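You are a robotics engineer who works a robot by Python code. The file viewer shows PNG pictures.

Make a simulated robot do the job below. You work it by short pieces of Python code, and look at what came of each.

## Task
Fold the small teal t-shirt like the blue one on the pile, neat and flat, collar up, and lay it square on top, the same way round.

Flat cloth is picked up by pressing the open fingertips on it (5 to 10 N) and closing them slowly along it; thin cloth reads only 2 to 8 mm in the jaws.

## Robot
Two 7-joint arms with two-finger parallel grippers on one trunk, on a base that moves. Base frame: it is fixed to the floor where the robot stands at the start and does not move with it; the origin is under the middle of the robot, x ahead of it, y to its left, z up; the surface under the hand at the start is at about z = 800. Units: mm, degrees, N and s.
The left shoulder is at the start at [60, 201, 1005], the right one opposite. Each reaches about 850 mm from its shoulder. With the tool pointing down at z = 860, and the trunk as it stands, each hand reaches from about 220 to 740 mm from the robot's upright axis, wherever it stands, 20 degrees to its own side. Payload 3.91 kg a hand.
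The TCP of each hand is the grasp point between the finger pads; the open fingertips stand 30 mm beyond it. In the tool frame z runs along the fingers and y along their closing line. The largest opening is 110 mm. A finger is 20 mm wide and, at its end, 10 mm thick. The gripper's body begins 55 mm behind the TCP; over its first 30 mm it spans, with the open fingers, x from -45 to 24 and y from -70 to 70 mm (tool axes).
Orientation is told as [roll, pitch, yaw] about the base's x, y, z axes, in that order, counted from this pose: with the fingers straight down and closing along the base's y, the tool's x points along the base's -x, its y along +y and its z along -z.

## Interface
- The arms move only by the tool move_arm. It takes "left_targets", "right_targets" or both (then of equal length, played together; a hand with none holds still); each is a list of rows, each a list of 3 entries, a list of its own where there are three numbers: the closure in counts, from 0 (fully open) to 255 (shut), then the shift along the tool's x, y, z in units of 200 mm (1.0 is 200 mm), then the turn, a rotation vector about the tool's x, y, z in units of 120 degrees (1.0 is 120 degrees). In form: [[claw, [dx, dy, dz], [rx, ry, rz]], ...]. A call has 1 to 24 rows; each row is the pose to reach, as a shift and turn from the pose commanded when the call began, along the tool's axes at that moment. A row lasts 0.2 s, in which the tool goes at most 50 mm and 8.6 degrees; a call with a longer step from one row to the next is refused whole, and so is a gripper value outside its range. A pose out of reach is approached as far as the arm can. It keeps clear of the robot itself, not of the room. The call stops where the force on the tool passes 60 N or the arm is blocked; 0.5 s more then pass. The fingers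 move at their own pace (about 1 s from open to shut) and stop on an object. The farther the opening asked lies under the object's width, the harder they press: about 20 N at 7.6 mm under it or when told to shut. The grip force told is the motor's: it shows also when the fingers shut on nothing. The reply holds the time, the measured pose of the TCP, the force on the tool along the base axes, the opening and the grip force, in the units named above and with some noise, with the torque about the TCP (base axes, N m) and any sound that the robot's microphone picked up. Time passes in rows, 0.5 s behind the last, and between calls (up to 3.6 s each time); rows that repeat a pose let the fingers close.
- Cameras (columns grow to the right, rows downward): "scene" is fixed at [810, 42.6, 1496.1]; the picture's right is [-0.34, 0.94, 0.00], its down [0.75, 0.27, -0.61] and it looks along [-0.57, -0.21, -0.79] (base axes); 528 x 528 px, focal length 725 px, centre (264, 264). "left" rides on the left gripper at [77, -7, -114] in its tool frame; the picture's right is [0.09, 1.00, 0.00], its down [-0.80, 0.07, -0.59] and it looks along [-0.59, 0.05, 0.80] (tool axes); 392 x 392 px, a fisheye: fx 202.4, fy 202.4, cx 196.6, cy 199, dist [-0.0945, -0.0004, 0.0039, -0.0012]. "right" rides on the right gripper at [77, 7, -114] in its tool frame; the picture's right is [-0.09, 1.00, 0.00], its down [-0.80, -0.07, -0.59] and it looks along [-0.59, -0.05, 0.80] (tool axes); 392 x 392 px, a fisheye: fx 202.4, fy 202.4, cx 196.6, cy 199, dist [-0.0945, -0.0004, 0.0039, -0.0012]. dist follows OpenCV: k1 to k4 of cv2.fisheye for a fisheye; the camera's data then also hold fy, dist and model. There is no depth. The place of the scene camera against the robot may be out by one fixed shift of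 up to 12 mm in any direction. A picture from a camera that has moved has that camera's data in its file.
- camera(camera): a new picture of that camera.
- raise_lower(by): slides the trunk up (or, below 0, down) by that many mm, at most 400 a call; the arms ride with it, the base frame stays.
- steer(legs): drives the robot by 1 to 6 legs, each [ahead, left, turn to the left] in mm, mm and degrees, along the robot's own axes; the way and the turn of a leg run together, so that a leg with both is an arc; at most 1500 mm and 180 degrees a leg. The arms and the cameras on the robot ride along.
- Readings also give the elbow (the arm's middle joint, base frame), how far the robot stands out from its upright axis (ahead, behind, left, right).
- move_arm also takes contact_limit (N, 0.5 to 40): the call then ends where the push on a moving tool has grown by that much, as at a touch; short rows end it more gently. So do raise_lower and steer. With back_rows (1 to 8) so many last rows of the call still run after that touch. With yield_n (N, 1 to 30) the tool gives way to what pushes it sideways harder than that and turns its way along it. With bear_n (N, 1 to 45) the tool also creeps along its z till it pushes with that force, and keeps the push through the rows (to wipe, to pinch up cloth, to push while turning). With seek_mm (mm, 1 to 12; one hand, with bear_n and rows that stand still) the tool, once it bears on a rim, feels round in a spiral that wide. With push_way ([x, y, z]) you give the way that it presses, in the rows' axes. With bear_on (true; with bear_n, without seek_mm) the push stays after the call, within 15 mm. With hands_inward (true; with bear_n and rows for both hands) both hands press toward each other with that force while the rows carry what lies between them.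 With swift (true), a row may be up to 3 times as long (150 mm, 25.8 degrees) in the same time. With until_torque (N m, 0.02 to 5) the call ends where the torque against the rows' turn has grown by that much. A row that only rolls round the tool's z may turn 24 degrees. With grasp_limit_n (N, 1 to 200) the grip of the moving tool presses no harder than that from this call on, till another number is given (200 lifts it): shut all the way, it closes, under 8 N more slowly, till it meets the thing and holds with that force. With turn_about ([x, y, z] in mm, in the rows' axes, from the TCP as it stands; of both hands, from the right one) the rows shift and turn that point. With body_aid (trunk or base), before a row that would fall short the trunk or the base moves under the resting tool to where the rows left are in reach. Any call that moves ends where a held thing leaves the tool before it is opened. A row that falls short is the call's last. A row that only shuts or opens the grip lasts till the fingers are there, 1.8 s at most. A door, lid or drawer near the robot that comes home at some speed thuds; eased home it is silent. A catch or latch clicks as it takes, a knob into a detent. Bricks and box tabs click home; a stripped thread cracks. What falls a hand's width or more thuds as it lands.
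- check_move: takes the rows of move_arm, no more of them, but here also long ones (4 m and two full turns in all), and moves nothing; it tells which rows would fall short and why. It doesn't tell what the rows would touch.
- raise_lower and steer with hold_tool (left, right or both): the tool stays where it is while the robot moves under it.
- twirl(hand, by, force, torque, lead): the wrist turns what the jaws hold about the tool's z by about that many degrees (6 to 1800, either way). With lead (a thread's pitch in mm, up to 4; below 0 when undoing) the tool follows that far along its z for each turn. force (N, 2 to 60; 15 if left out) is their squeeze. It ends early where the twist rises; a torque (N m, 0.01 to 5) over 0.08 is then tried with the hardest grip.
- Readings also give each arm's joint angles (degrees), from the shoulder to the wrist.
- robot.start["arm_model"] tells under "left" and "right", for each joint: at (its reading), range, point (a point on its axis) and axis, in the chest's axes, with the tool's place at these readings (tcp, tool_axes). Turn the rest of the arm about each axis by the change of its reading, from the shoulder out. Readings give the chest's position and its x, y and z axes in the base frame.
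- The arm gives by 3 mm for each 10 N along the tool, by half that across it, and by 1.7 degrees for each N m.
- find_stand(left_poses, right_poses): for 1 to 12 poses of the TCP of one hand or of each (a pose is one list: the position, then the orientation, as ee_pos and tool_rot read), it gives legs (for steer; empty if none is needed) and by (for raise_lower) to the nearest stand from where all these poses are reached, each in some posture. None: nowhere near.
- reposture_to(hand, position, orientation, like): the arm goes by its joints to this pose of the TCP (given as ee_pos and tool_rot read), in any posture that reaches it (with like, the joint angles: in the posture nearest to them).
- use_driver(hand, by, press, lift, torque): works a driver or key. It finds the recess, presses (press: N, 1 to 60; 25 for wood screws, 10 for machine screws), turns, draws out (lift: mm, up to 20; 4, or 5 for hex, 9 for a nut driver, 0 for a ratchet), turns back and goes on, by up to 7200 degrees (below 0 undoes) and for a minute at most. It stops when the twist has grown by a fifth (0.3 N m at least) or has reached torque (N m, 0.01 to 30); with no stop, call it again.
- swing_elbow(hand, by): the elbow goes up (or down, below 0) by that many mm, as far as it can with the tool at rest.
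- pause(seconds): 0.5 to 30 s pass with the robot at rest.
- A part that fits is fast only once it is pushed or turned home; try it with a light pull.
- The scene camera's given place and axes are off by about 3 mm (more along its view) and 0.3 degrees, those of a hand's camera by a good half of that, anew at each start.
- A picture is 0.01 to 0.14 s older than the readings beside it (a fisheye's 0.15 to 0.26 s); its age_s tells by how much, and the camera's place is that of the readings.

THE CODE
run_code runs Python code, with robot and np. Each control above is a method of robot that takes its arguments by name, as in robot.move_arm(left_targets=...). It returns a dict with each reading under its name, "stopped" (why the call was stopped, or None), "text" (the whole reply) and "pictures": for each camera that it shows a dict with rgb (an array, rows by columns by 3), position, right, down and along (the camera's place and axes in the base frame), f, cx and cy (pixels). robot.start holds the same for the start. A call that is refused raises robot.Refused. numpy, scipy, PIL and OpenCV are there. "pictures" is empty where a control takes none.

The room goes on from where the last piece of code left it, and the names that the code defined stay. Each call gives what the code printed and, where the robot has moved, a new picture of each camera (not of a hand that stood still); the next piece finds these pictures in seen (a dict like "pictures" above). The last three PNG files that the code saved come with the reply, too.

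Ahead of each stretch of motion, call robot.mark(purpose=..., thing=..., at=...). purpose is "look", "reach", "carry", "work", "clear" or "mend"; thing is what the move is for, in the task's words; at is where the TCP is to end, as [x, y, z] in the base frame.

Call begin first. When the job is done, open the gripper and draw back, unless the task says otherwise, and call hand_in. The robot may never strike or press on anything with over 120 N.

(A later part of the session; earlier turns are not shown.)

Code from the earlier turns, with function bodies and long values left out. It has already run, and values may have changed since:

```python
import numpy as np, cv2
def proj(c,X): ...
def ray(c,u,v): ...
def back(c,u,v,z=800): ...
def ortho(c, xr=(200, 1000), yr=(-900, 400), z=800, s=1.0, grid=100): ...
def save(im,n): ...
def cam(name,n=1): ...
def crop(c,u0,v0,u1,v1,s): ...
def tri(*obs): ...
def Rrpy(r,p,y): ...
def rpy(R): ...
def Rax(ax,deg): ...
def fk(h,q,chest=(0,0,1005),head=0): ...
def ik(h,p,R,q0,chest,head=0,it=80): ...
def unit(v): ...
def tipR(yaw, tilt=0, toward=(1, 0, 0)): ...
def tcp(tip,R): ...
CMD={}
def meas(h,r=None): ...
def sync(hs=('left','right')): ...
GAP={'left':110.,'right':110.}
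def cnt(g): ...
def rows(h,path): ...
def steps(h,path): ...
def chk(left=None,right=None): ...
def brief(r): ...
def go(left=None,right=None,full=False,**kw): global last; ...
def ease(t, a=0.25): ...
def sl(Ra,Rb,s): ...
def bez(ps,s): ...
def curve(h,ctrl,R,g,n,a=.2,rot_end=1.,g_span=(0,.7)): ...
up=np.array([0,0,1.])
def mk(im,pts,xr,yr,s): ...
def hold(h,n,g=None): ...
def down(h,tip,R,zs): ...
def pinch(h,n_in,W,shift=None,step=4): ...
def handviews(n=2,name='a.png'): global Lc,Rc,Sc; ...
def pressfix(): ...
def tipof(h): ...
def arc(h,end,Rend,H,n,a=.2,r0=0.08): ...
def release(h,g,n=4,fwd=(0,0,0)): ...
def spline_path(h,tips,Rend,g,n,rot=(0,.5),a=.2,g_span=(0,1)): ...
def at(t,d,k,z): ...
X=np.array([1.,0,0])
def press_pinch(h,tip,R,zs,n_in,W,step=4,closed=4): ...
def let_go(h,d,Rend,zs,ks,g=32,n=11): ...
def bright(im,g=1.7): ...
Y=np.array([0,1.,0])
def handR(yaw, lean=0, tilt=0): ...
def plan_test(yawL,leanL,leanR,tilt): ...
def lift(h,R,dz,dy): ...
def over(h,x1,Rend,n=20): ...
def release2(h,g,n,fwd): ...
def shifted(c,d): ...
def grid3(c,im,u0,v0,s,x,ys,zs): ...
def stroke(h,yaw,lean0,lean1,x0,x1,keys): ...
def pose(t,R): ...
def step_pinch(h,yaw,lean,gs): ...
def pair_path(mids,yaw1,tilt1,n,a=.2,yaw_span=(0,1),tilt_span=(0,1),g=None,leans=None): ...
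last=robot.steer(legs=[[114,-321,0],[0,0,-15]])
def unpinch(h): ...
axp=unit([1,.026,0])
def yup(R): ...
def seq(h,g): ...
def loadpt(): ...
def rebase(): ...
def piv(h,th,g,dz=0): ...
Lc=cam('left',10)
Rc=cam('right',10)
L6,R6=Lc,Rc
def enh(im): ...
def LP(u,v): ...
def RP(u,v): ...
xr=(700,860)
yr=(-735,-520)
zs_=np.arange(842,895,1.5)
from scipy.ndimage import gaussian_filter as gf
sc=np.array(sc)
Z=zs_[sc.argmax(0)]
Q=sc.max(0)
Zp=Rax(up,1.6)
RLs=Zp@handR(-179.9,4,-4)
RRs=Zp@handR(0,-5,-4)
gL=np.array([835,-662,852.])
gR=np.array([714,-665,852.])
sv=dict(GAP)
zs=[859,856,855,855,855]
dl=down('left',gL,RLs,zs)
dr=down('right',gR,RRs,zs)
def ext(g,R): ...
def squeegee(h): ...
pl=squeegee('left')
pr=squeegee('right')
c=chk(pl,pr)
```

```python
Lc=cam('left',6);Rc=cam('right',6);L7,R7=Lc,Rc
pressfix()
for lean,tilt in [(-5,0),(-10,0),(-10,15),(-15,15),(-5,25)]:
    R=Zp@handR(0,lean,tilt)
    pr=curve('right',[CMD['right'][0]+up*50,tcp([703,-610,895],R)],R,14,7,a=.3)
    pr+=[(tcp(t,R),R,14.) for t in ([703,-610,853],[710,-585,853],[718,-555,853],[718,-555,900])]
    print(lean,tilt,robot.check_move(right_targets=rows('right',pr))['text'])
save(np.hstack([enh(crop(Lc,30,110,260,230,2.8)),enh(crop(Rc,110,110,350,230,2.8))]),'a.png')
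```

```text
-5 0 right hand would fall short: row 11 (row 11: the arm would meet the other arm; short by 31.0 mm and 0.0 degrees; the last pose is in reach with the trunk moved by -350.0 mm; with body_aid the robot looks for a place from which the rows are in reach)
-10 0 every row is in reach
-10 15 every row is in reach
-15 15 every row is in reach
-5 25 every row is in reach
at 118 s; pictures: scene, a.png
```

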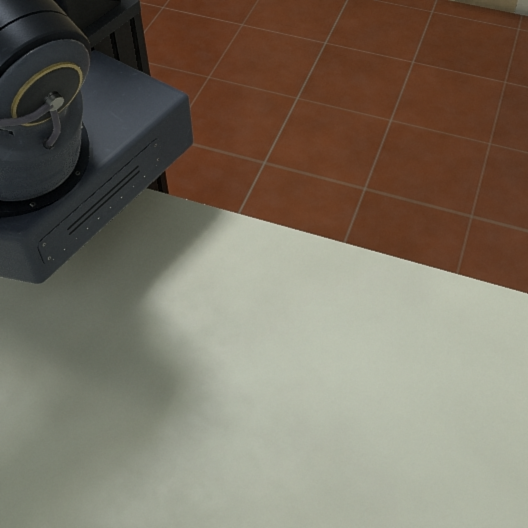

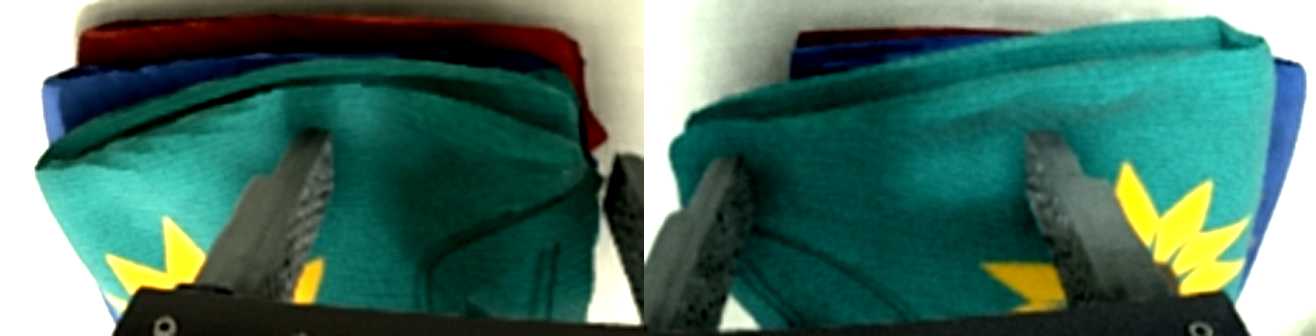

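```python
RRd=Zp@handR(0,-10,8)
p0=CMD['right'][0]
pr=curve('right',[p0+up*55,p0+up*70+Y*20,tcp([703,-612,898],RRd)],RRd,14,9,a=.3,g_span=(.3,.9))
c=chk(None,pr)
if 'every row is in reach' in c['text']:
    robot.mark(purpose="mend",thing="turned teal t-shirt on the pile",at=[float(v) for v in pr[-1][0]])
    go(None,pr);handviews(6)
    save(np.hstack([bright(crop(Lc,30,100,270,230,2.7),2),bright(crop(Rc,60,90,300,220,2.7),2)]),'a.png')
    save(np.hstack([bright(ortho(c_,(640,900),(-790,-490),z=852,s=2.1,grid=50),1.5) for c_ in (Lc,Rc)]),'b.png')
```

```text
{'right': (np.float64(21.4), np.float64(1.2))}
every row is in reach
t 119.8 stopped None chest [286.4, -509.4, 1120.7]
left tcp [ 836.9 -696.5  880.6] tip [ 834.7 -695.8  850.7] rot [-1.4, -4.1, -178.3] F [0.1, 1.0, 2.4] gap 79.7 0.6 q [-10.2, 80.2, 29.1, 50.3, -49.2, 72.8, -119.7]
right tcp [ 697.7 -617.5  926.5] tip [ 702.7 -613.4  897.2] rot [7.8, -9.6, 0.0] F [0.1, -0.2, 0.1] gap 14.6 0.0 q [-33.6, 47.0, -10.8, 108.9, -11.1, 22.7, 19.7]
at 120 s; pictures: scene, right, a.png, b.png
```

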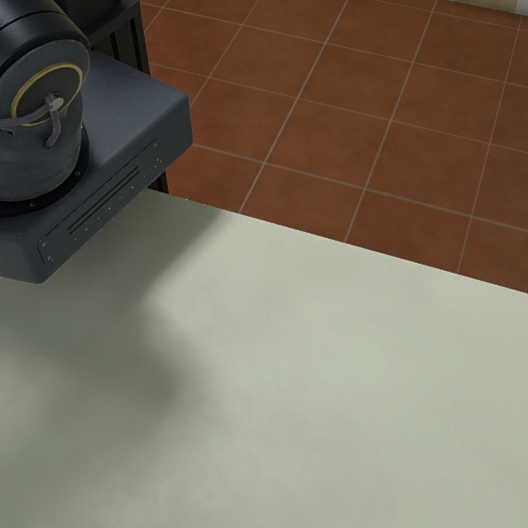

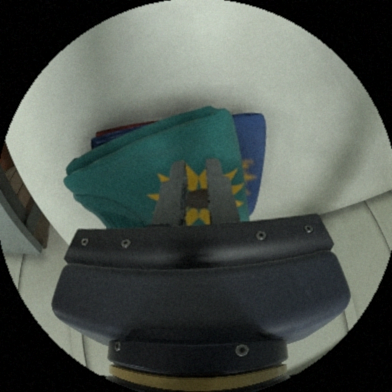

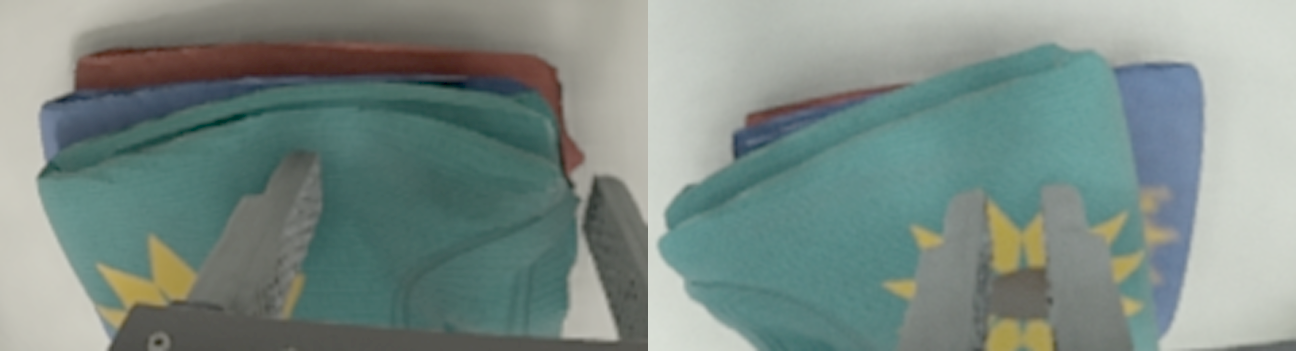

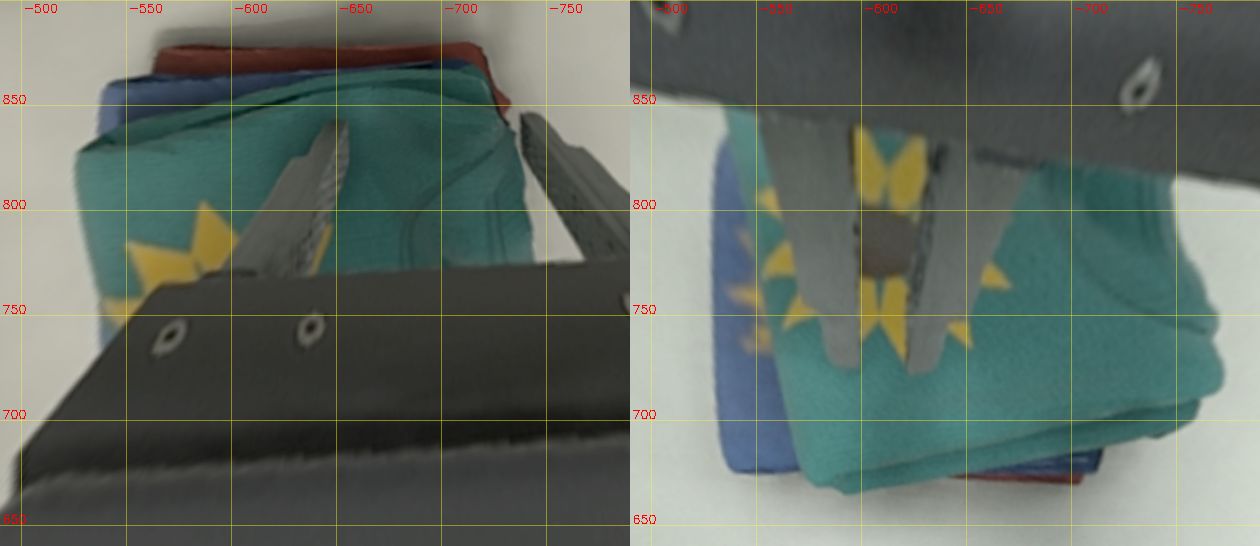

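```python
g0=np.array([709,-587,857.])
pr=[(tcp(t,RRd),RRd,14.) for t in ([705,-603,888],[708,-591,875],[709,-587,865],[709,-587,861],[709,-587,860],[709,-587,860],[709,-587,860])]
n=8
for i in range(1,n+1):
    s=ease(i/n,.25);R=Rax(up,-10*s)@RRd
    pr.append((tcp([709+9*s-2*np.sin(np.pi*s),-587+44*s,860],R),R,14.))
c=chk(None,pr)
if 'every row is in reach' in c['text']:
    robot.mark(purpose="mend",thing="turned teal t-shirt on the pile",at=[float(v) for v in pr[-1][0]])
    go(None,pr,bear_n=3.5);handviews(6)
    save(np.hstack([bright(crop(Lc,30,100,270,230,2.7),2),bright(crop(Rc,30,100,270,230,2.7),2)]),'a.png')
    save(np.hstack([bright(ortho(c_,(640,900),(-790,-490),z=850,s=2.1,grid=50),1.5) for c_ in (Lc,Rc)]),'b.png')
```

```text
{'right': (np.float64(17.9), np.float64(1.7))}
every row is in reach
t 123.5 stopped None chest [286.4, -509.2, 1120.7]
left tcp [ 836.9 -696.3  880.6] tip [ 834.7 -695.6  850.7] rot [-1.4, -4.2, -178.3] F [-0.1, 0.8, 2.3] gap 79.4 0.2 q [-10.2, 80.2, 29.1, 50.2, -49.2, 72.8, -119.7]
right tcp [ 713.2 -546.6  884.8] tip [ 718.8 -543.4  855.5] rot [7.9, -9.7, -9.7] F [-0.1, -0.3, 0.7] gap 13.6 0.6 q [-44.8, 59.8, -15.0, 101.4, -4.4, 19.2, 33.9]
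at 125 s; pictures: scene, right, a.png, b.png
```

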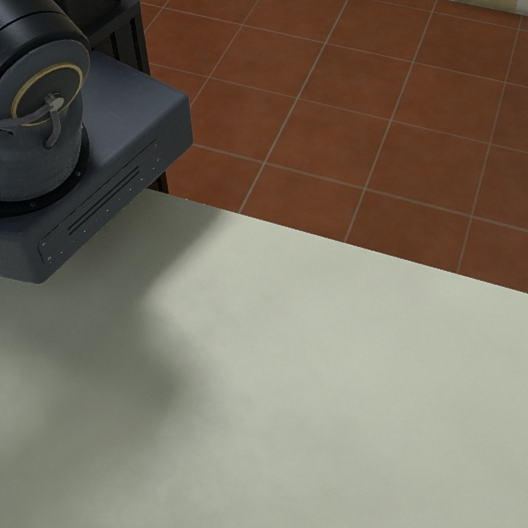

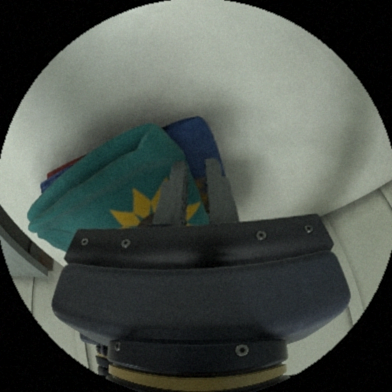

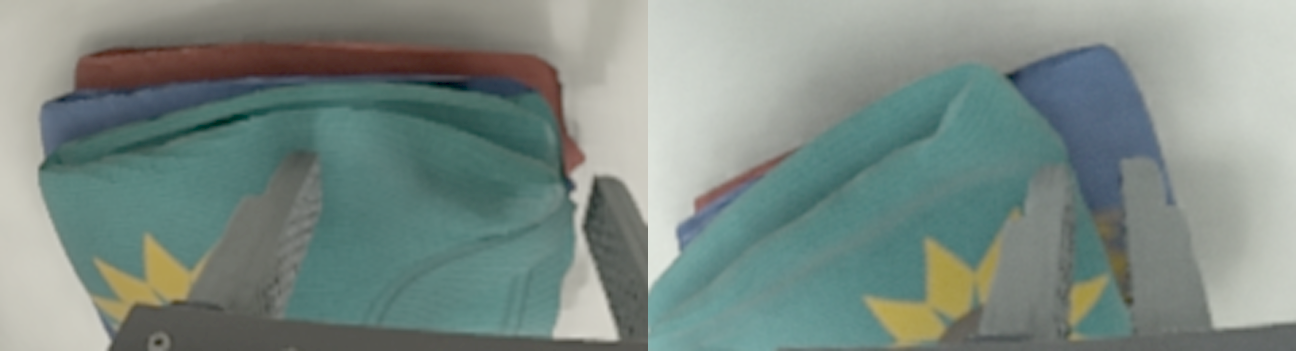

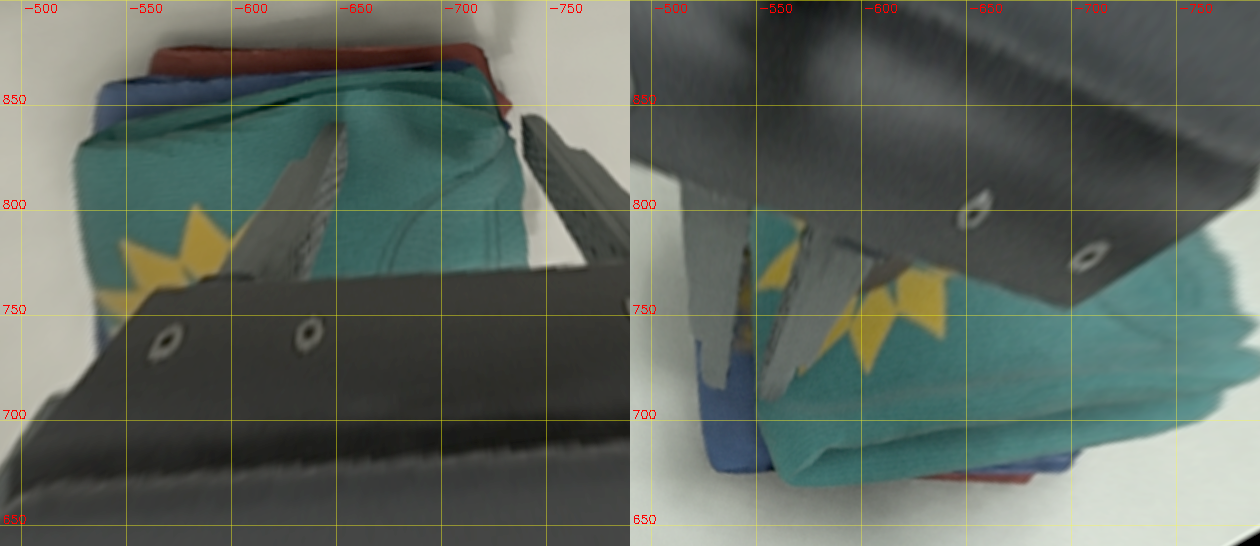

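```python
p,R=meas('right');CMD['right']=(p,R)
RRv=Zp@handR(0,-8,3)
pr=curve('right',[p+up*45,p+up*75-Y*30,tcp([700,-680,945],RRv)],RRv,60,9,a=.3,g_span=(.3,.9))
c=chk(None,pr)
if 'every row is in reach' in c['text']:
    robot.mark(purpose="mend",thing="turned teal t-shirt on the pile",at=[float(v) for v in pr[-1][0]])
    go(None,pr);handviews(8)
    save(enh(crop(Rc,110,90,330,230,5.5)),'a.png')
    save(np.hstack([bright(ortho(c_,(640,900),(-790,-490),z=850,s=2.1,grid=50),1.5) for c_ in (Lc,Rc)]),'b.png')
```

```text
{'right': (np.float64(35.4), np.float64(1.8))}
every row is in reach
t 127.6 stopped None chest [286.4, -509.7, 1120.7]
left tcp [ 836.9 -696.6  880.6] tip [ 834.7 -695.9  850.7] rot [-1.4, -4.1, -178.3] F [0.1, 1.0, 2.3] gap 79.7 0.5 q [-10.2, 80.2, 29.1, 50.3, -49.2, 72.8, -119.7]
right tcp [ 694.6 -682.5  973.6] tip [ 698.9 -680.7  944. ] rot [3.4, -8.3, 0.7] F [0.1, -0.1, 0.1] gap 58.9 0.1 q [-32.5, 37.9, -15.5, 109.1, -12.4, 32.8, 13.5]
at 128 s; pictures: scene, right, a.png, b.png
```

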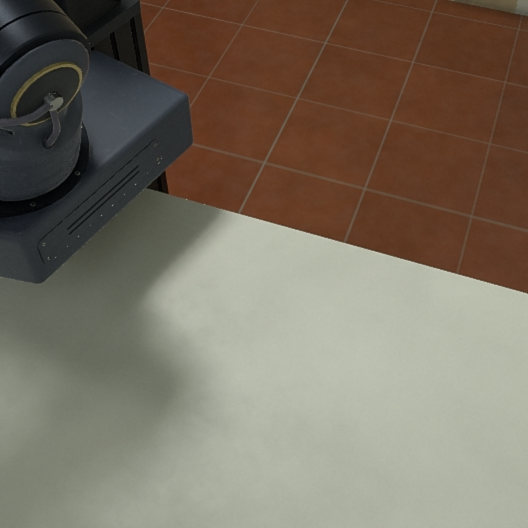

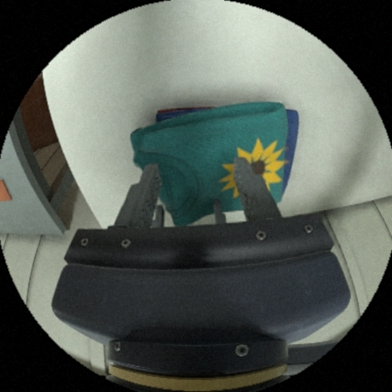

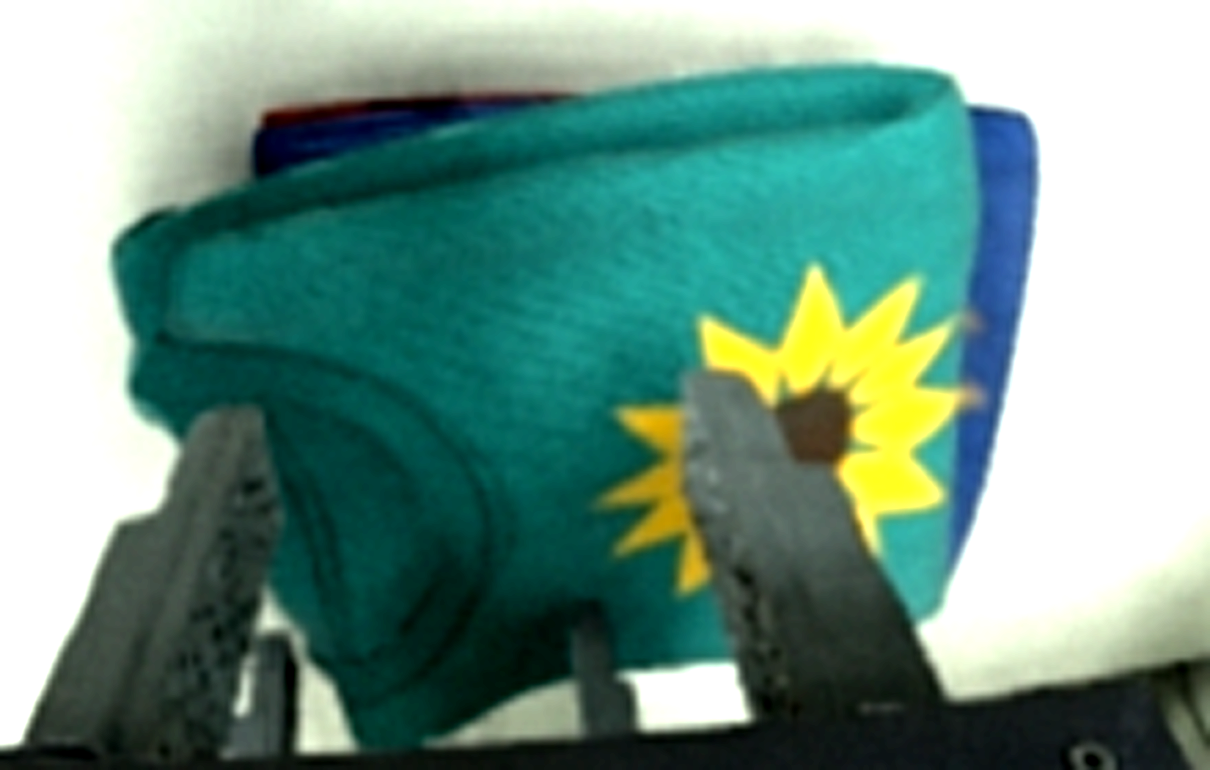

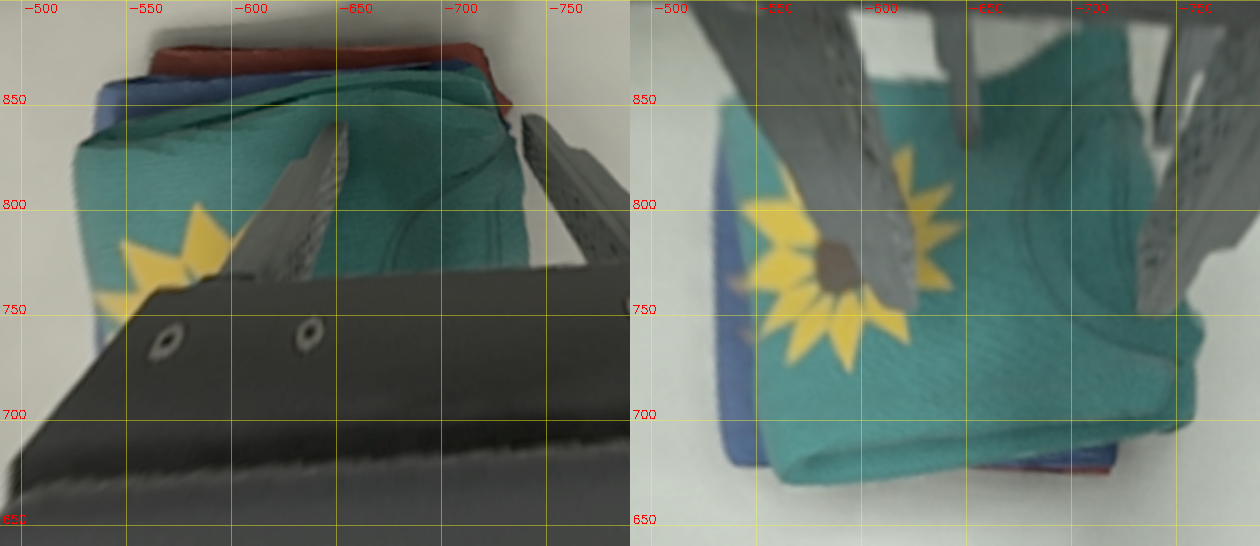

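```python
pressfix()
Zq=Rax(up,9)
RLq=Zq@handR(-179.9,4,-7);RRq=Zq@handR(0,-5,-7)
pL=CMD['left'][0]
pl=curve('left',[pL+up*70,pL+up*80+Y*60,tcp([818,-550,915],RLq)],RLq,38,11,a=.25,g_span=(.3,.9))
pr=curve('right',[tcp([696,-620,940],RRq),tcp([696,-570,915],RRq)],RRq,38,11,a=.25,g_span=(.3,.9))
c=chk(pl,pr)
if 'every row is in reach' in c['text']:
    robot.mark(purpose="mend",thing="fold corners of the teal t-shirt",at=[float(v) for v in pl[-1][0]])
    go(pl,pr);handviews(8);L8,R8=Lc,Rc
    save(np.hstack([bright(crop(Lc,140,90,340,230,3.2),2),bright(crop(Rc,50,90,250,230,3.2),2)]),'a.png')
    save(np.hstack([bright(ortho(c_,(640,900),(-790,-490),z=853,s=2.1,grid=50),1.5) for c_ in (Lc,Rc)]),'b.png')
```

```text
{'left': (np.float64(26.9), np.float64(1.4)), 'right': (np.float64(15.1), np.float64(1.6))}
every row is in reach
t 130.9 stopped None chest [286.5, -508.7, 1120.7]
left tcp [ 819.7 -546.8  944.8] tip [ 818.3 -550.6  915.1] rot [6.9, -3.7, -171.5] F [0.2, -0.2, -0.2] gap 38.1 0.1 q [10.7, 53.3, 31.9, 86.4, -45.4, 57.8, -116.6]
right tcp [ 692.7 -567.   944.9] tip [ 695.8 -570.3  915.2] rot [-7.2, -4.8, 9.5] F [0.1, -0.3, 0.2] gap 37.8 0.0 q [-51.6, 53.2, -17.2, 100.1, -15.8, 39.2, 27.7]
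at 131 s; pictures: scene, right, left, a.png, b.png
```

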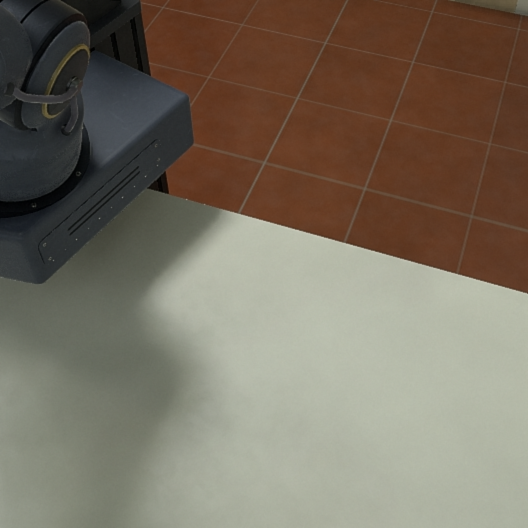

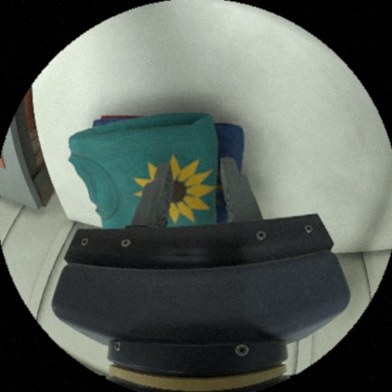

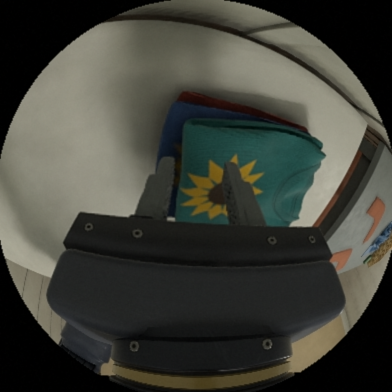

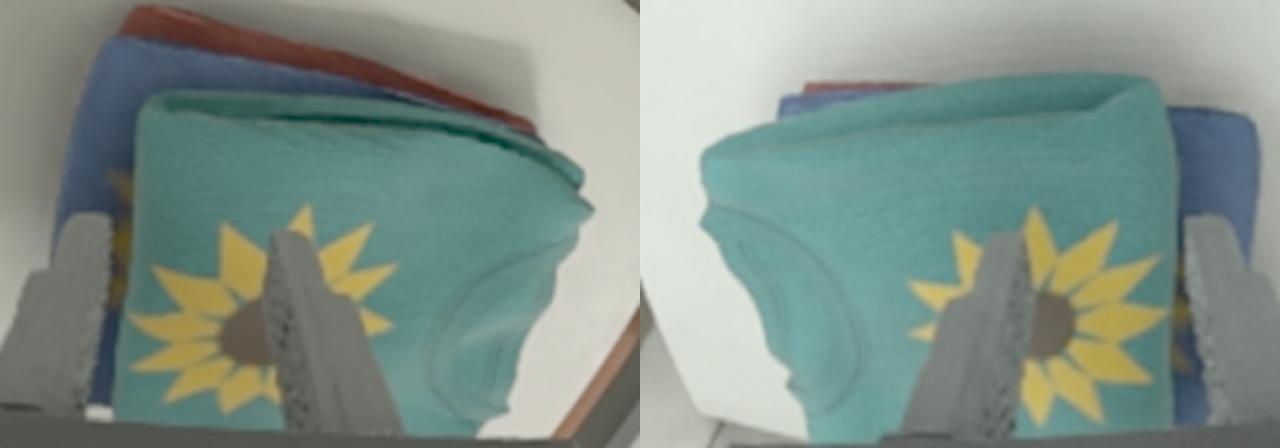

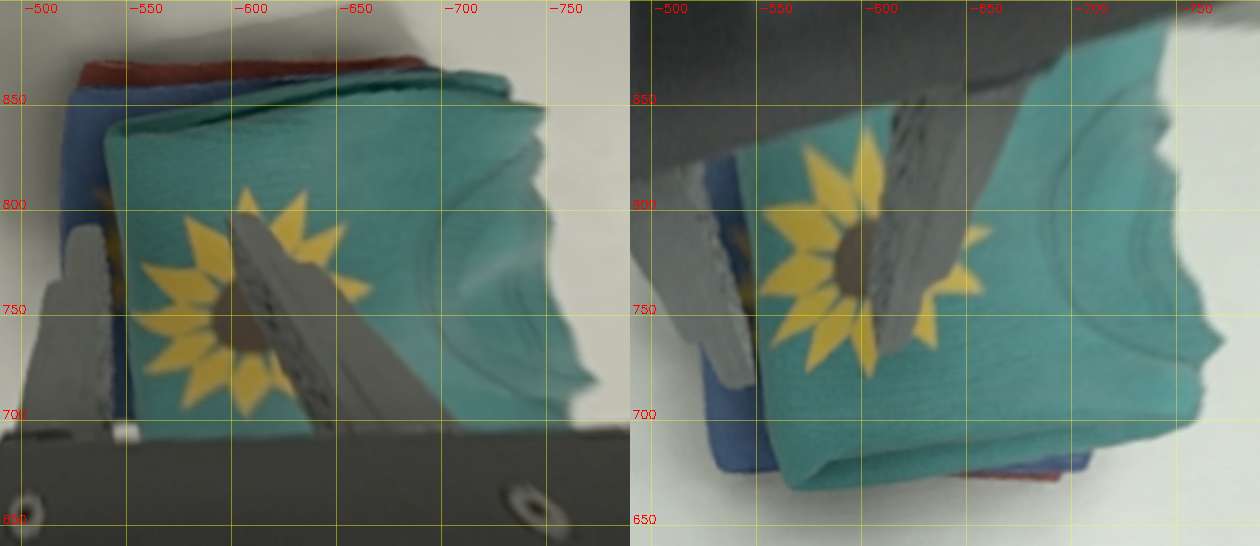

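```python
Zq=Rax(up,6)
RLq=Zq@handR(-179.9,4,-7);RRq=Zq@handR(0,-4.5,-7);W=38
gL=np.array([817,-555.5,847.]);gR=np.array([697,-567,847.])
GAP.update(left=38.,right=38.)
pl=curve('left',[tcp(gL,RLq)+up*45,tcp(gL,RLq)+up*20],RLq,W,4,a=.3)
pr=curve('right',[tcp(gR,RRq)+up*45,tcp(gR,RRq)+up*20],RRq,W,4,a=.3)
zs=[860,855,852,851,851,851,851,851]
pl+=down('left',gL,RLq,zs);pr+=down('right',gR,RRq,zs)
c=chk(pl,pr)
if 'every row is in reach' in c['text']:
    t1={h:(np.array(last[h+'_ft_torque']),np.array(last[h+'_wrist_force'])) for h in ('left','right')}
    robot.mark(purpose="mend",thing="fold corners of the teal t-shirt",at=[float(v) for v in tcp(gL,RLq)])
    go(pl[:4],pr[:4]);go(pl[4:],pr[4:],bear_n=6);loadpt();handviews(4)
    save(np.hstack([bright(crop(Lc,136,110,276,230,4.6),2),bright(crop(Rc,116,110,256,230,4.6),2)]),'a.png')
```

```text
{'left': (np.float64(17.2), np.float64(1.1)), 'right': (np.float64(17.1), np.float64(1.1))}
every row is in reach
t 132.0 stopped None chest [286.6, -508.6, 1120.5]
left tcp [ 818.9 -552.4  896.3] tip [ 817.2 -556.2  866.6] rot [6.9, -4.0, -174.3] F [0.4, 0.0, -0.1] gap 38.1 0.0 q [11.5, 59.4, 30.8, 85.6, -49.7, 54.2, -117.4]
right tcp [ 694.6 -563.6  896.9] tip [ 697.2 -567.2  867.2] rot [-7.4, -4.2, 6.9] F [0.1, -0.1, 0.5] gap 37.8 0.1 q [-50.7, 60.4, -17.7, 98.7, -14.9, 34.4, 30.7]
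t 133.8 stopped None chest [285.9, -508.3, 1120.5]
left tcp [ 819.3 -553.1  877.1] tip [ 817.6 -557.   847.4] rot [7.2, -3.9, -174.7] F [0.3, 1.3, 6.0] gap 38.1 0.0 q [11.7, 61.6, 29.7, 85.1, -50.9, 52.1, -117.6]
right tcp [ 695.1 -563.6  877.3] tip [ 697.8 -567.3  847.6] rot [-7.6, -4.3, 6.9] F [-0.5, -0.3, 6.0] gap 37.8 0.2 q [-50.2, 63.4, -17.8, 98.1, -15.0, 32.1, 31.1]
left F [0.1 1.5 6. ] T [-0.07 -0.01  0.  ] load point y,x -15.2 2.8
right F [-0.6  0.   6. ] T [-0.14  0.05 -0.02] load point y,x -19.7 -8.1
at 134 s; pictures: scene, right, left, a.png
```

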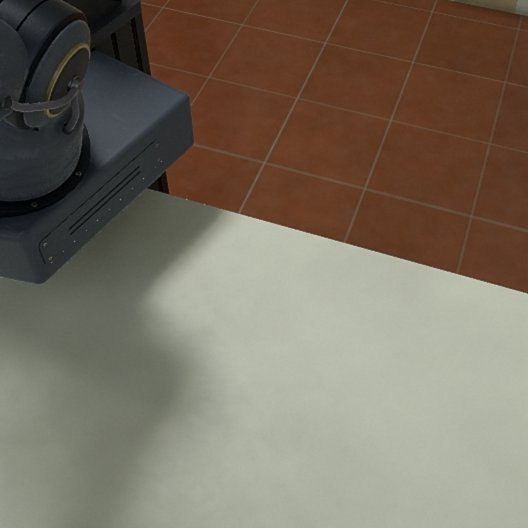

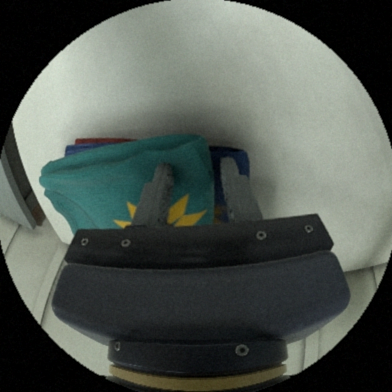

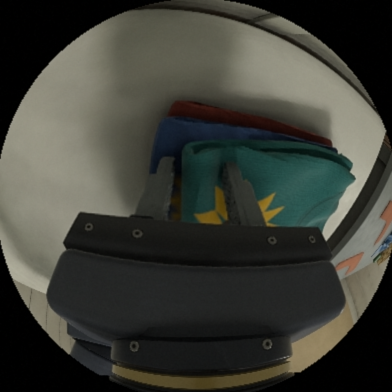

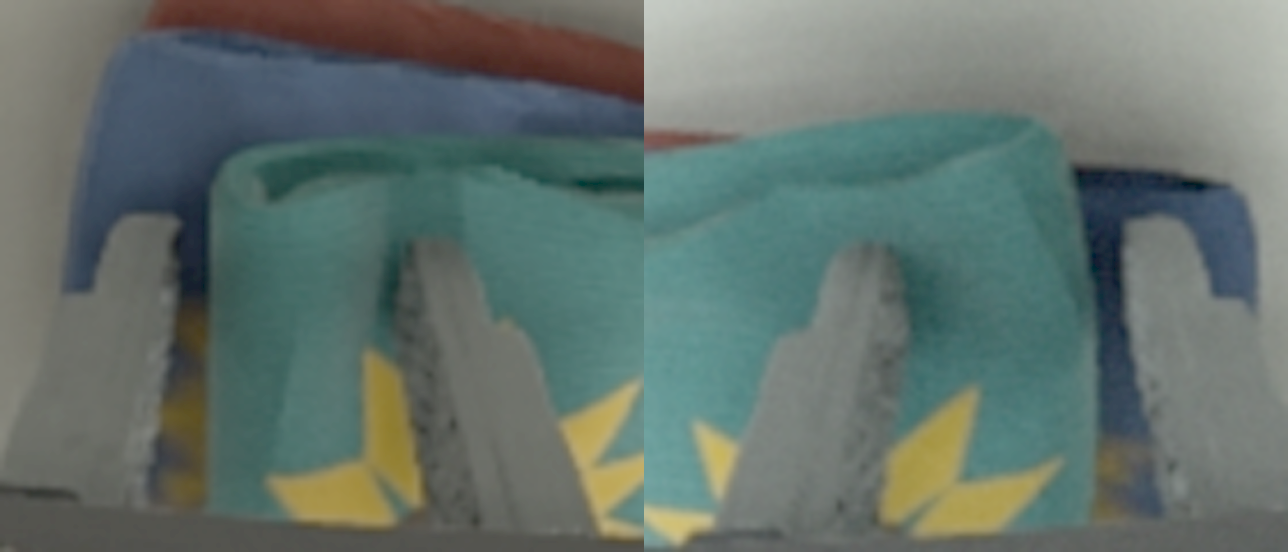

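```python
axq=Zq@X;nq=-(Zq@Y)
def fold_pinch(h):
    p,R=CMD[h];t=p+30*R[:,2];out=[]
    for g in (34,30,26,22,18,14,10,6,6):
        s=min(1,(38-g)/28);Rn=Rax(axq,-4*s-1e-9)@R
        out.append((tcp(t+nq*14*s+up*0.8*s,Rn),Rn,float(g)))
    return out
pl=fold_pinch('left');pr=fold_pinch('right')
c=chk(pl,pr)
if 'every row is in reach' in c['text']:
    go(pl,pr,bear_n=6);handviews(4)
    save(np.hstack([bright(crop(Lc,136,110,276,230,4.6),2),bright(crop(Rc,116,110,256,230,4.6),2)]),'a.png')
```

```text
{'left': (np.float64(1.7), np.float64(0.6)), 'right': (np.float64(1.7), np.float64(0.6))}
every row is in reach
t 135.9 stopped None chest [285.8, -507.9, 1120.5]
left tcp [ 820.2 -562.9  878.5] tip [ 818.7 -568.8  849.1] rot [11.0, -4.0, -174.7] F [-1.5, 1.8, 5.7] gap 9.9 11.9 q [13.0, 61.9, 31.3, 85.4, -50.1, 49.5, -118.5]
right tcp [ 696.3 -574.3  878.3] tip [ 699.3 -579.8  849. ] rot [-11.3, -4.5, 7.3] F [-0.2, 2.5, 5.1] gap 9.0 10.4 q [-52.4, 64.2, -20.5, 98.1, -16.3, 33.1, 32.5]
at 136 s; pictures: scene, right, left, a.png
```

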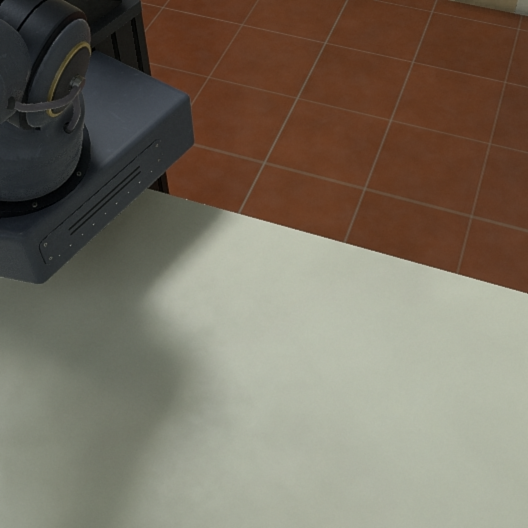

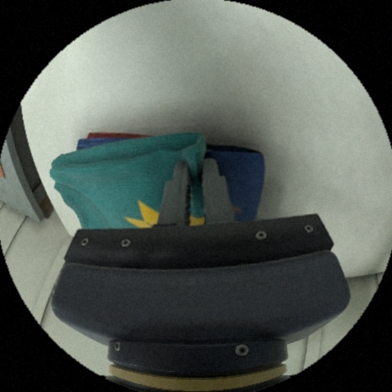

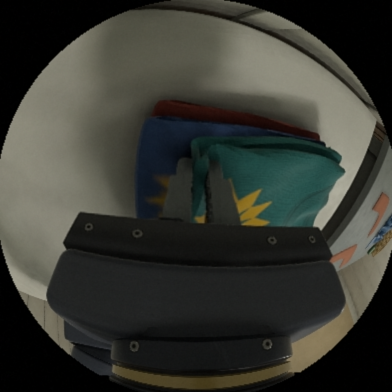

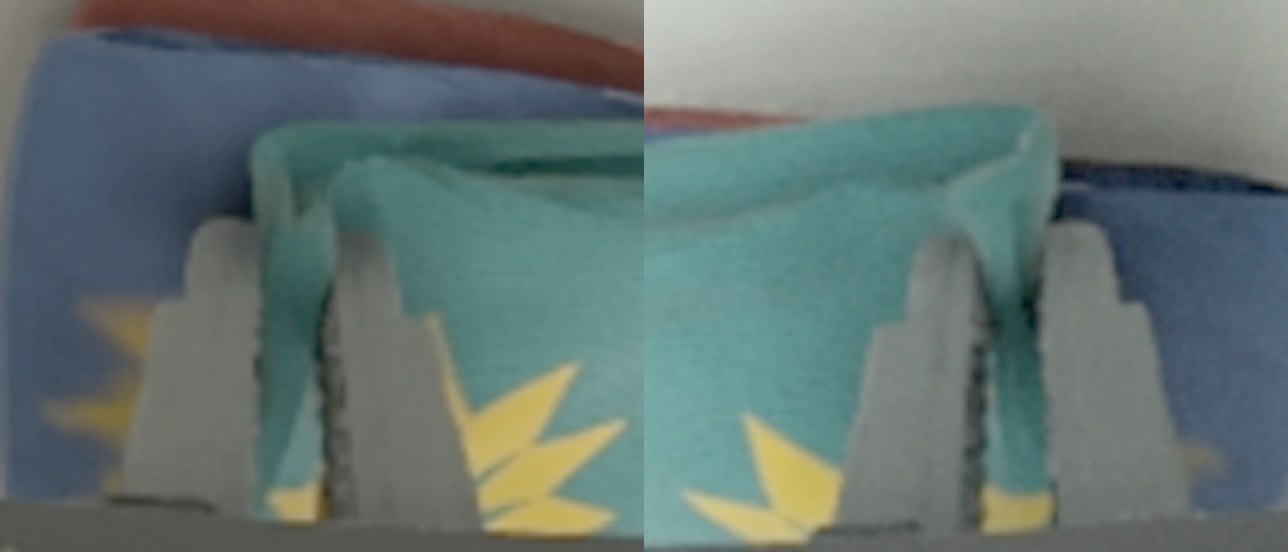

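```python
pressfix()
pl,pr=pair_path([(759.5,-585,885),(762,-625,935),(767,-675,985),(773,-718,1028),(778,-742,1062)],-3.7,0,16,yaw_span=(.3,1))
c=chk(pl,pr)
if 'every row is in reach' in c['text']:
    robot.mark(purpose="mend",thing="folded teal t-shirt",at=[float(v) for v in pl[-1][0]])
    go(pl,pr);handviews(6);L9,R9=Lc,Rc
    save(np.hstack([bright(crop(Lc,96,80,276,230,3.6),2),bright(crop(Rc,116,80,296,230,3.6),2)]),'a.png')
    save(np.hstack([bright(ortho(c_,(640,900),(-790,-490),z=838,s=2.1,grid=50),1.5) for c_ in (Lc,Rc)]),'b.png')
```

```text
{'left': (np.float64(22.3), np.float64(0.4)), 'right': (np.float64(21.9), np.float64(0.4))}
every row is in reach
t 140.4 stopped None chest [285.4, -508.7, 1120.3]
left tcp [ 828.5 -736.5 1074.1] tip [ 825.2 -744.8 1045.5] rot [15.3, -8.4, -173.6] F [-29.4, 14.0, -40.0] gap 8.1 8.3 q [-11.6, 65.3, 39.2, 48.0, -37.2, 79.2, -116.4]
right tcp [ 714.7 -739.1 1090. ] tip [ 717.  -744.9 1060.6] rot [-11.3, -3.9, 3.3] F [0.0, 0.0, 0.0] gap 7.8 7.4 q [-42.4, 31.8, -25.4, 94.5, -19.7, 60.9, 11.4]
at 141 s; pictures: scene, right, left, a.png, b.png
```

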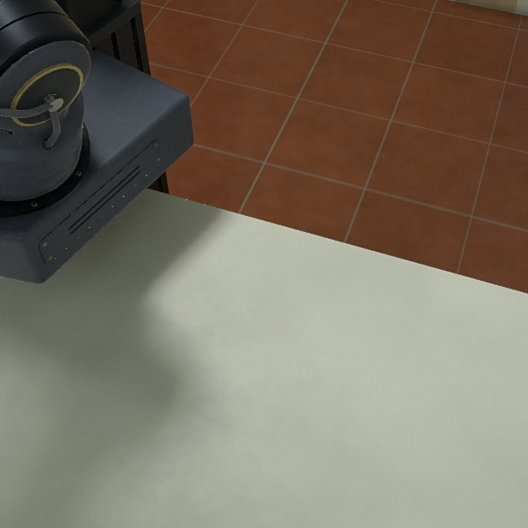

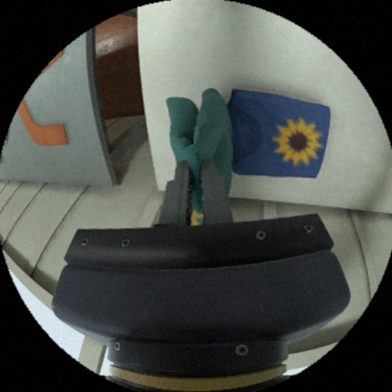

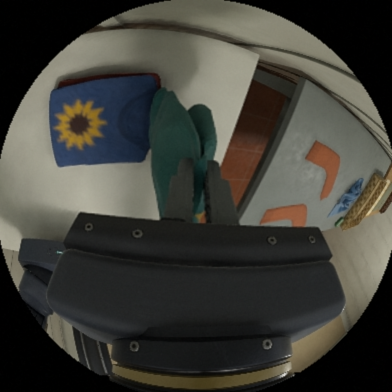

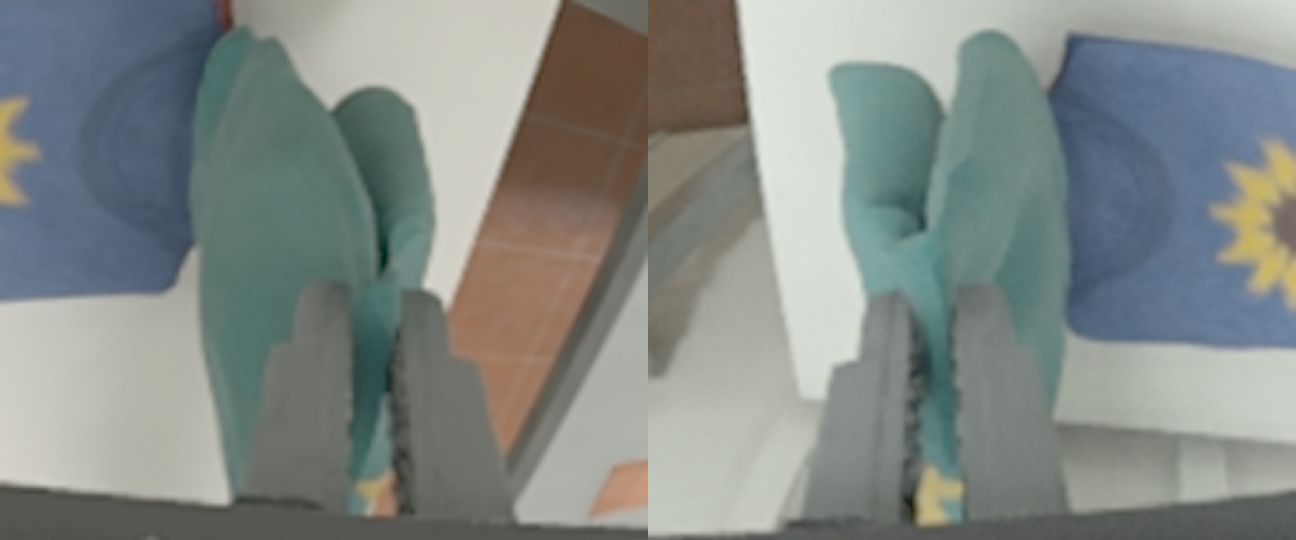

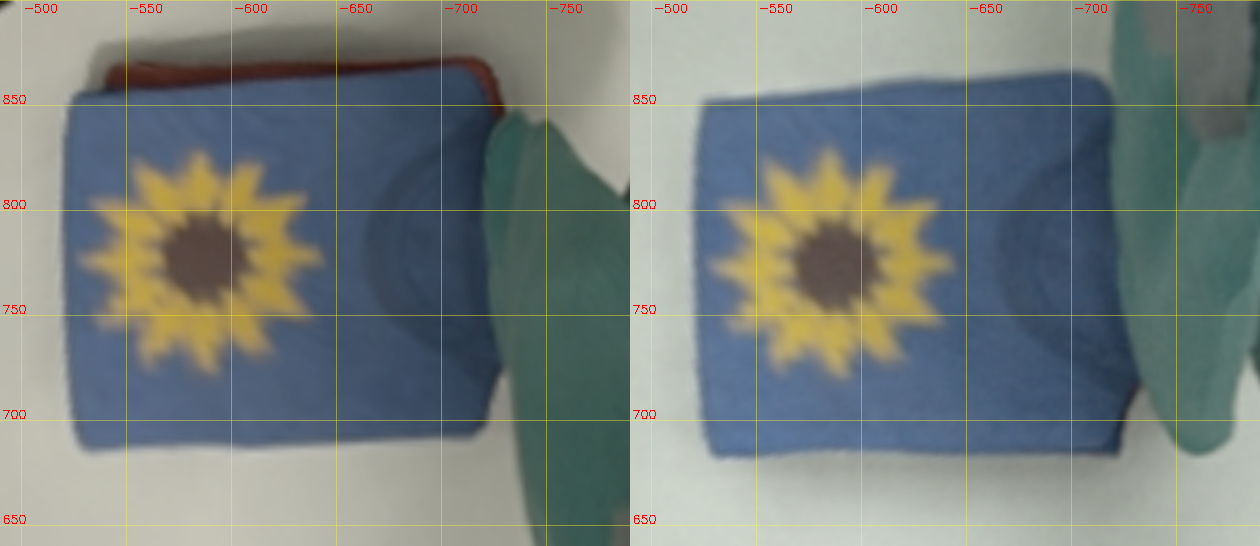

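```python
print([l for l in last['text'].split('\n') if 'torque' in l or 'sound' in l.lower()])
def shift(h,d,n):
    p,R=CMD[h];return [(p+np.array(d)*ease(i/n,.3),R,GAP[h]) for i in range(1,n+1)]
robot.mark(purpose="mend",thing="left hand clear of the obstacle, teal t-shirt held",at=[float(v) for v in CMD['left'][0]+[-8,-4,-38]])
go(shift('left',[-8,-4,-38],4),shift('right',[-8,-4,-38],4));print(last['left_ft_torque'])
handviews(6)
save(np.hstack([bright(crop(Lc,0,0,392,392,1.7),1.8),bright(crop(Rc,0,0,392,392,1.7),1.8)]),'a.png')
save(np.hstack([bright(crop(Lc,96,80,276,230,3.6),2),bright(crop(Rc,116,80,296,230,3.6),2)]),'b.png')
```

```text
['left_ft_torque: [-3.32, 1.33, 2.92]', 'right_ft_torque: [0.01, 0.02, 0.01]']
t 143.1 stopped None chest [286.4, -509.7, 1120.5]
left tcp [ 830.6 -738.8 1053. ] tip [ 828.9 -744.5 1023.6] rot [10.9, -3.6, -178.8] F [0.0, 0.0, -0.4] gap 8.1 7.9 q [-14.0, 66.9, 36.6, 47.8, -41.2, 79.4, -120.5]
right tcp [ 706.3 -742.9 1052.7] tip [ 708.7 -748.6 1023.3] rot [-11.2, -4.0, 3.3] F [0.3, -0.1, 0.0] gap 7.8 7.5 q [-41.3, 33.4, -25.7, 99.7, -20.6, 53.9, 12.9]
[-0.01, 0.02, 0.02]
at 143 s; pictures: scene, right, left, a.png, b.png
```

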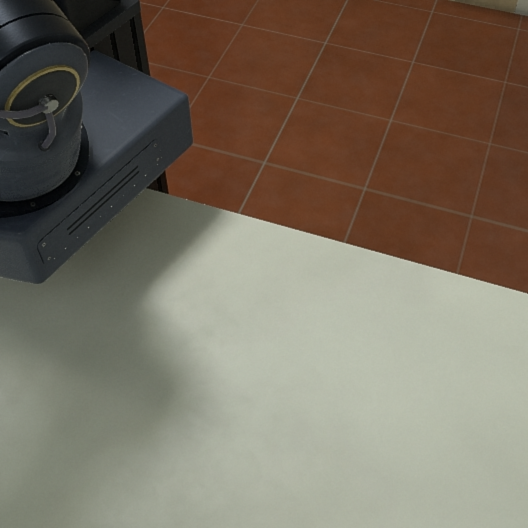

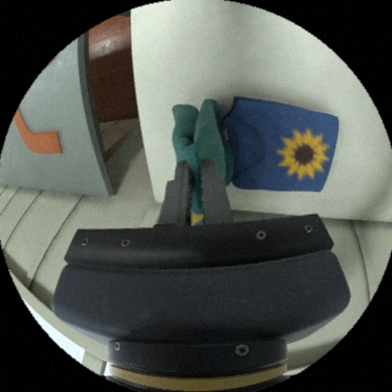

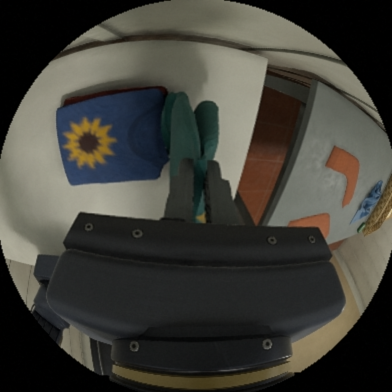

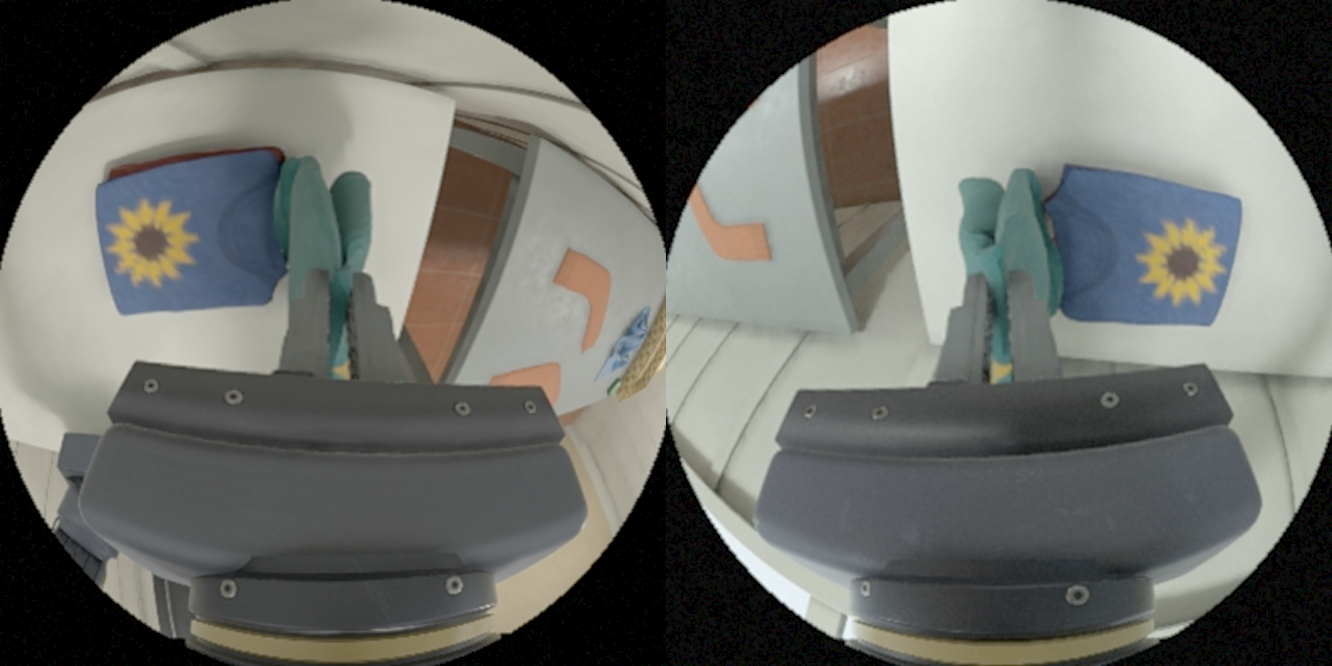

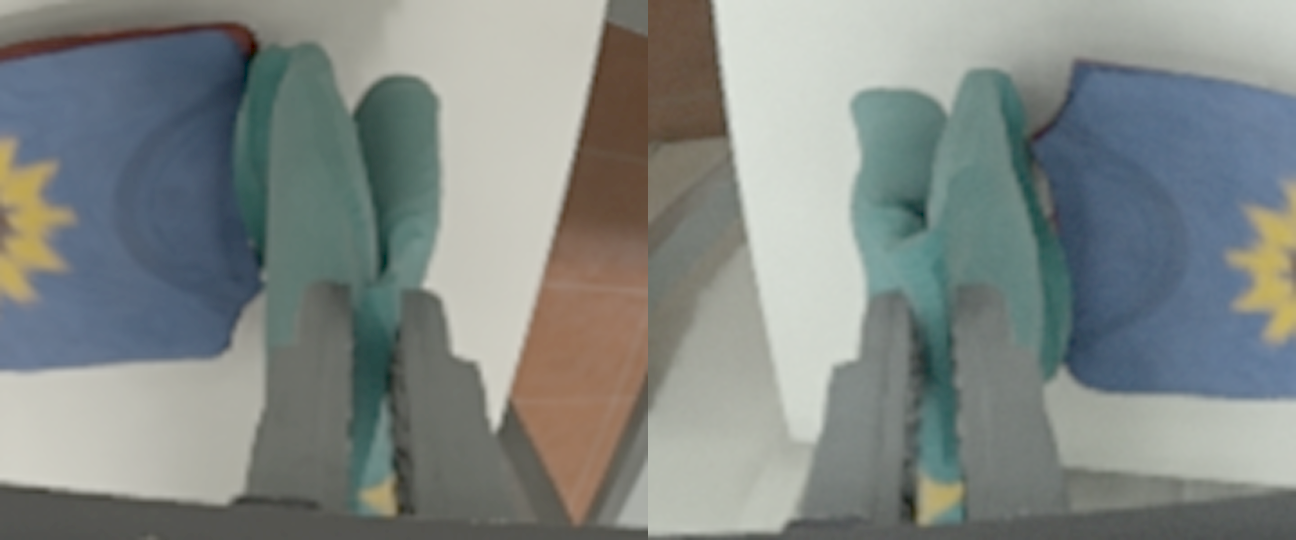

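```python
L10,R10=Lc,Rc
save(np.hstack([bright(ortho(c_,(660,890),(-820,-660),z=835,s=3.8,grid=25),1.6) for c_ in (Lc,Rc)]),'a.png')
save(np.hstack([enh(crop(Lc,150,82,225,170,8.5)),enh(crop(Rc,168,90,243,178,8.5))]),'b.png')
save(np.hstack([enh(crop(L9,140,80,225,170,7.5)),enh(crop(R9,160,82,245,172,7.5))]),'c.png')
```

```text
at 143 s; pictures: a.png, b.png, c.png
```

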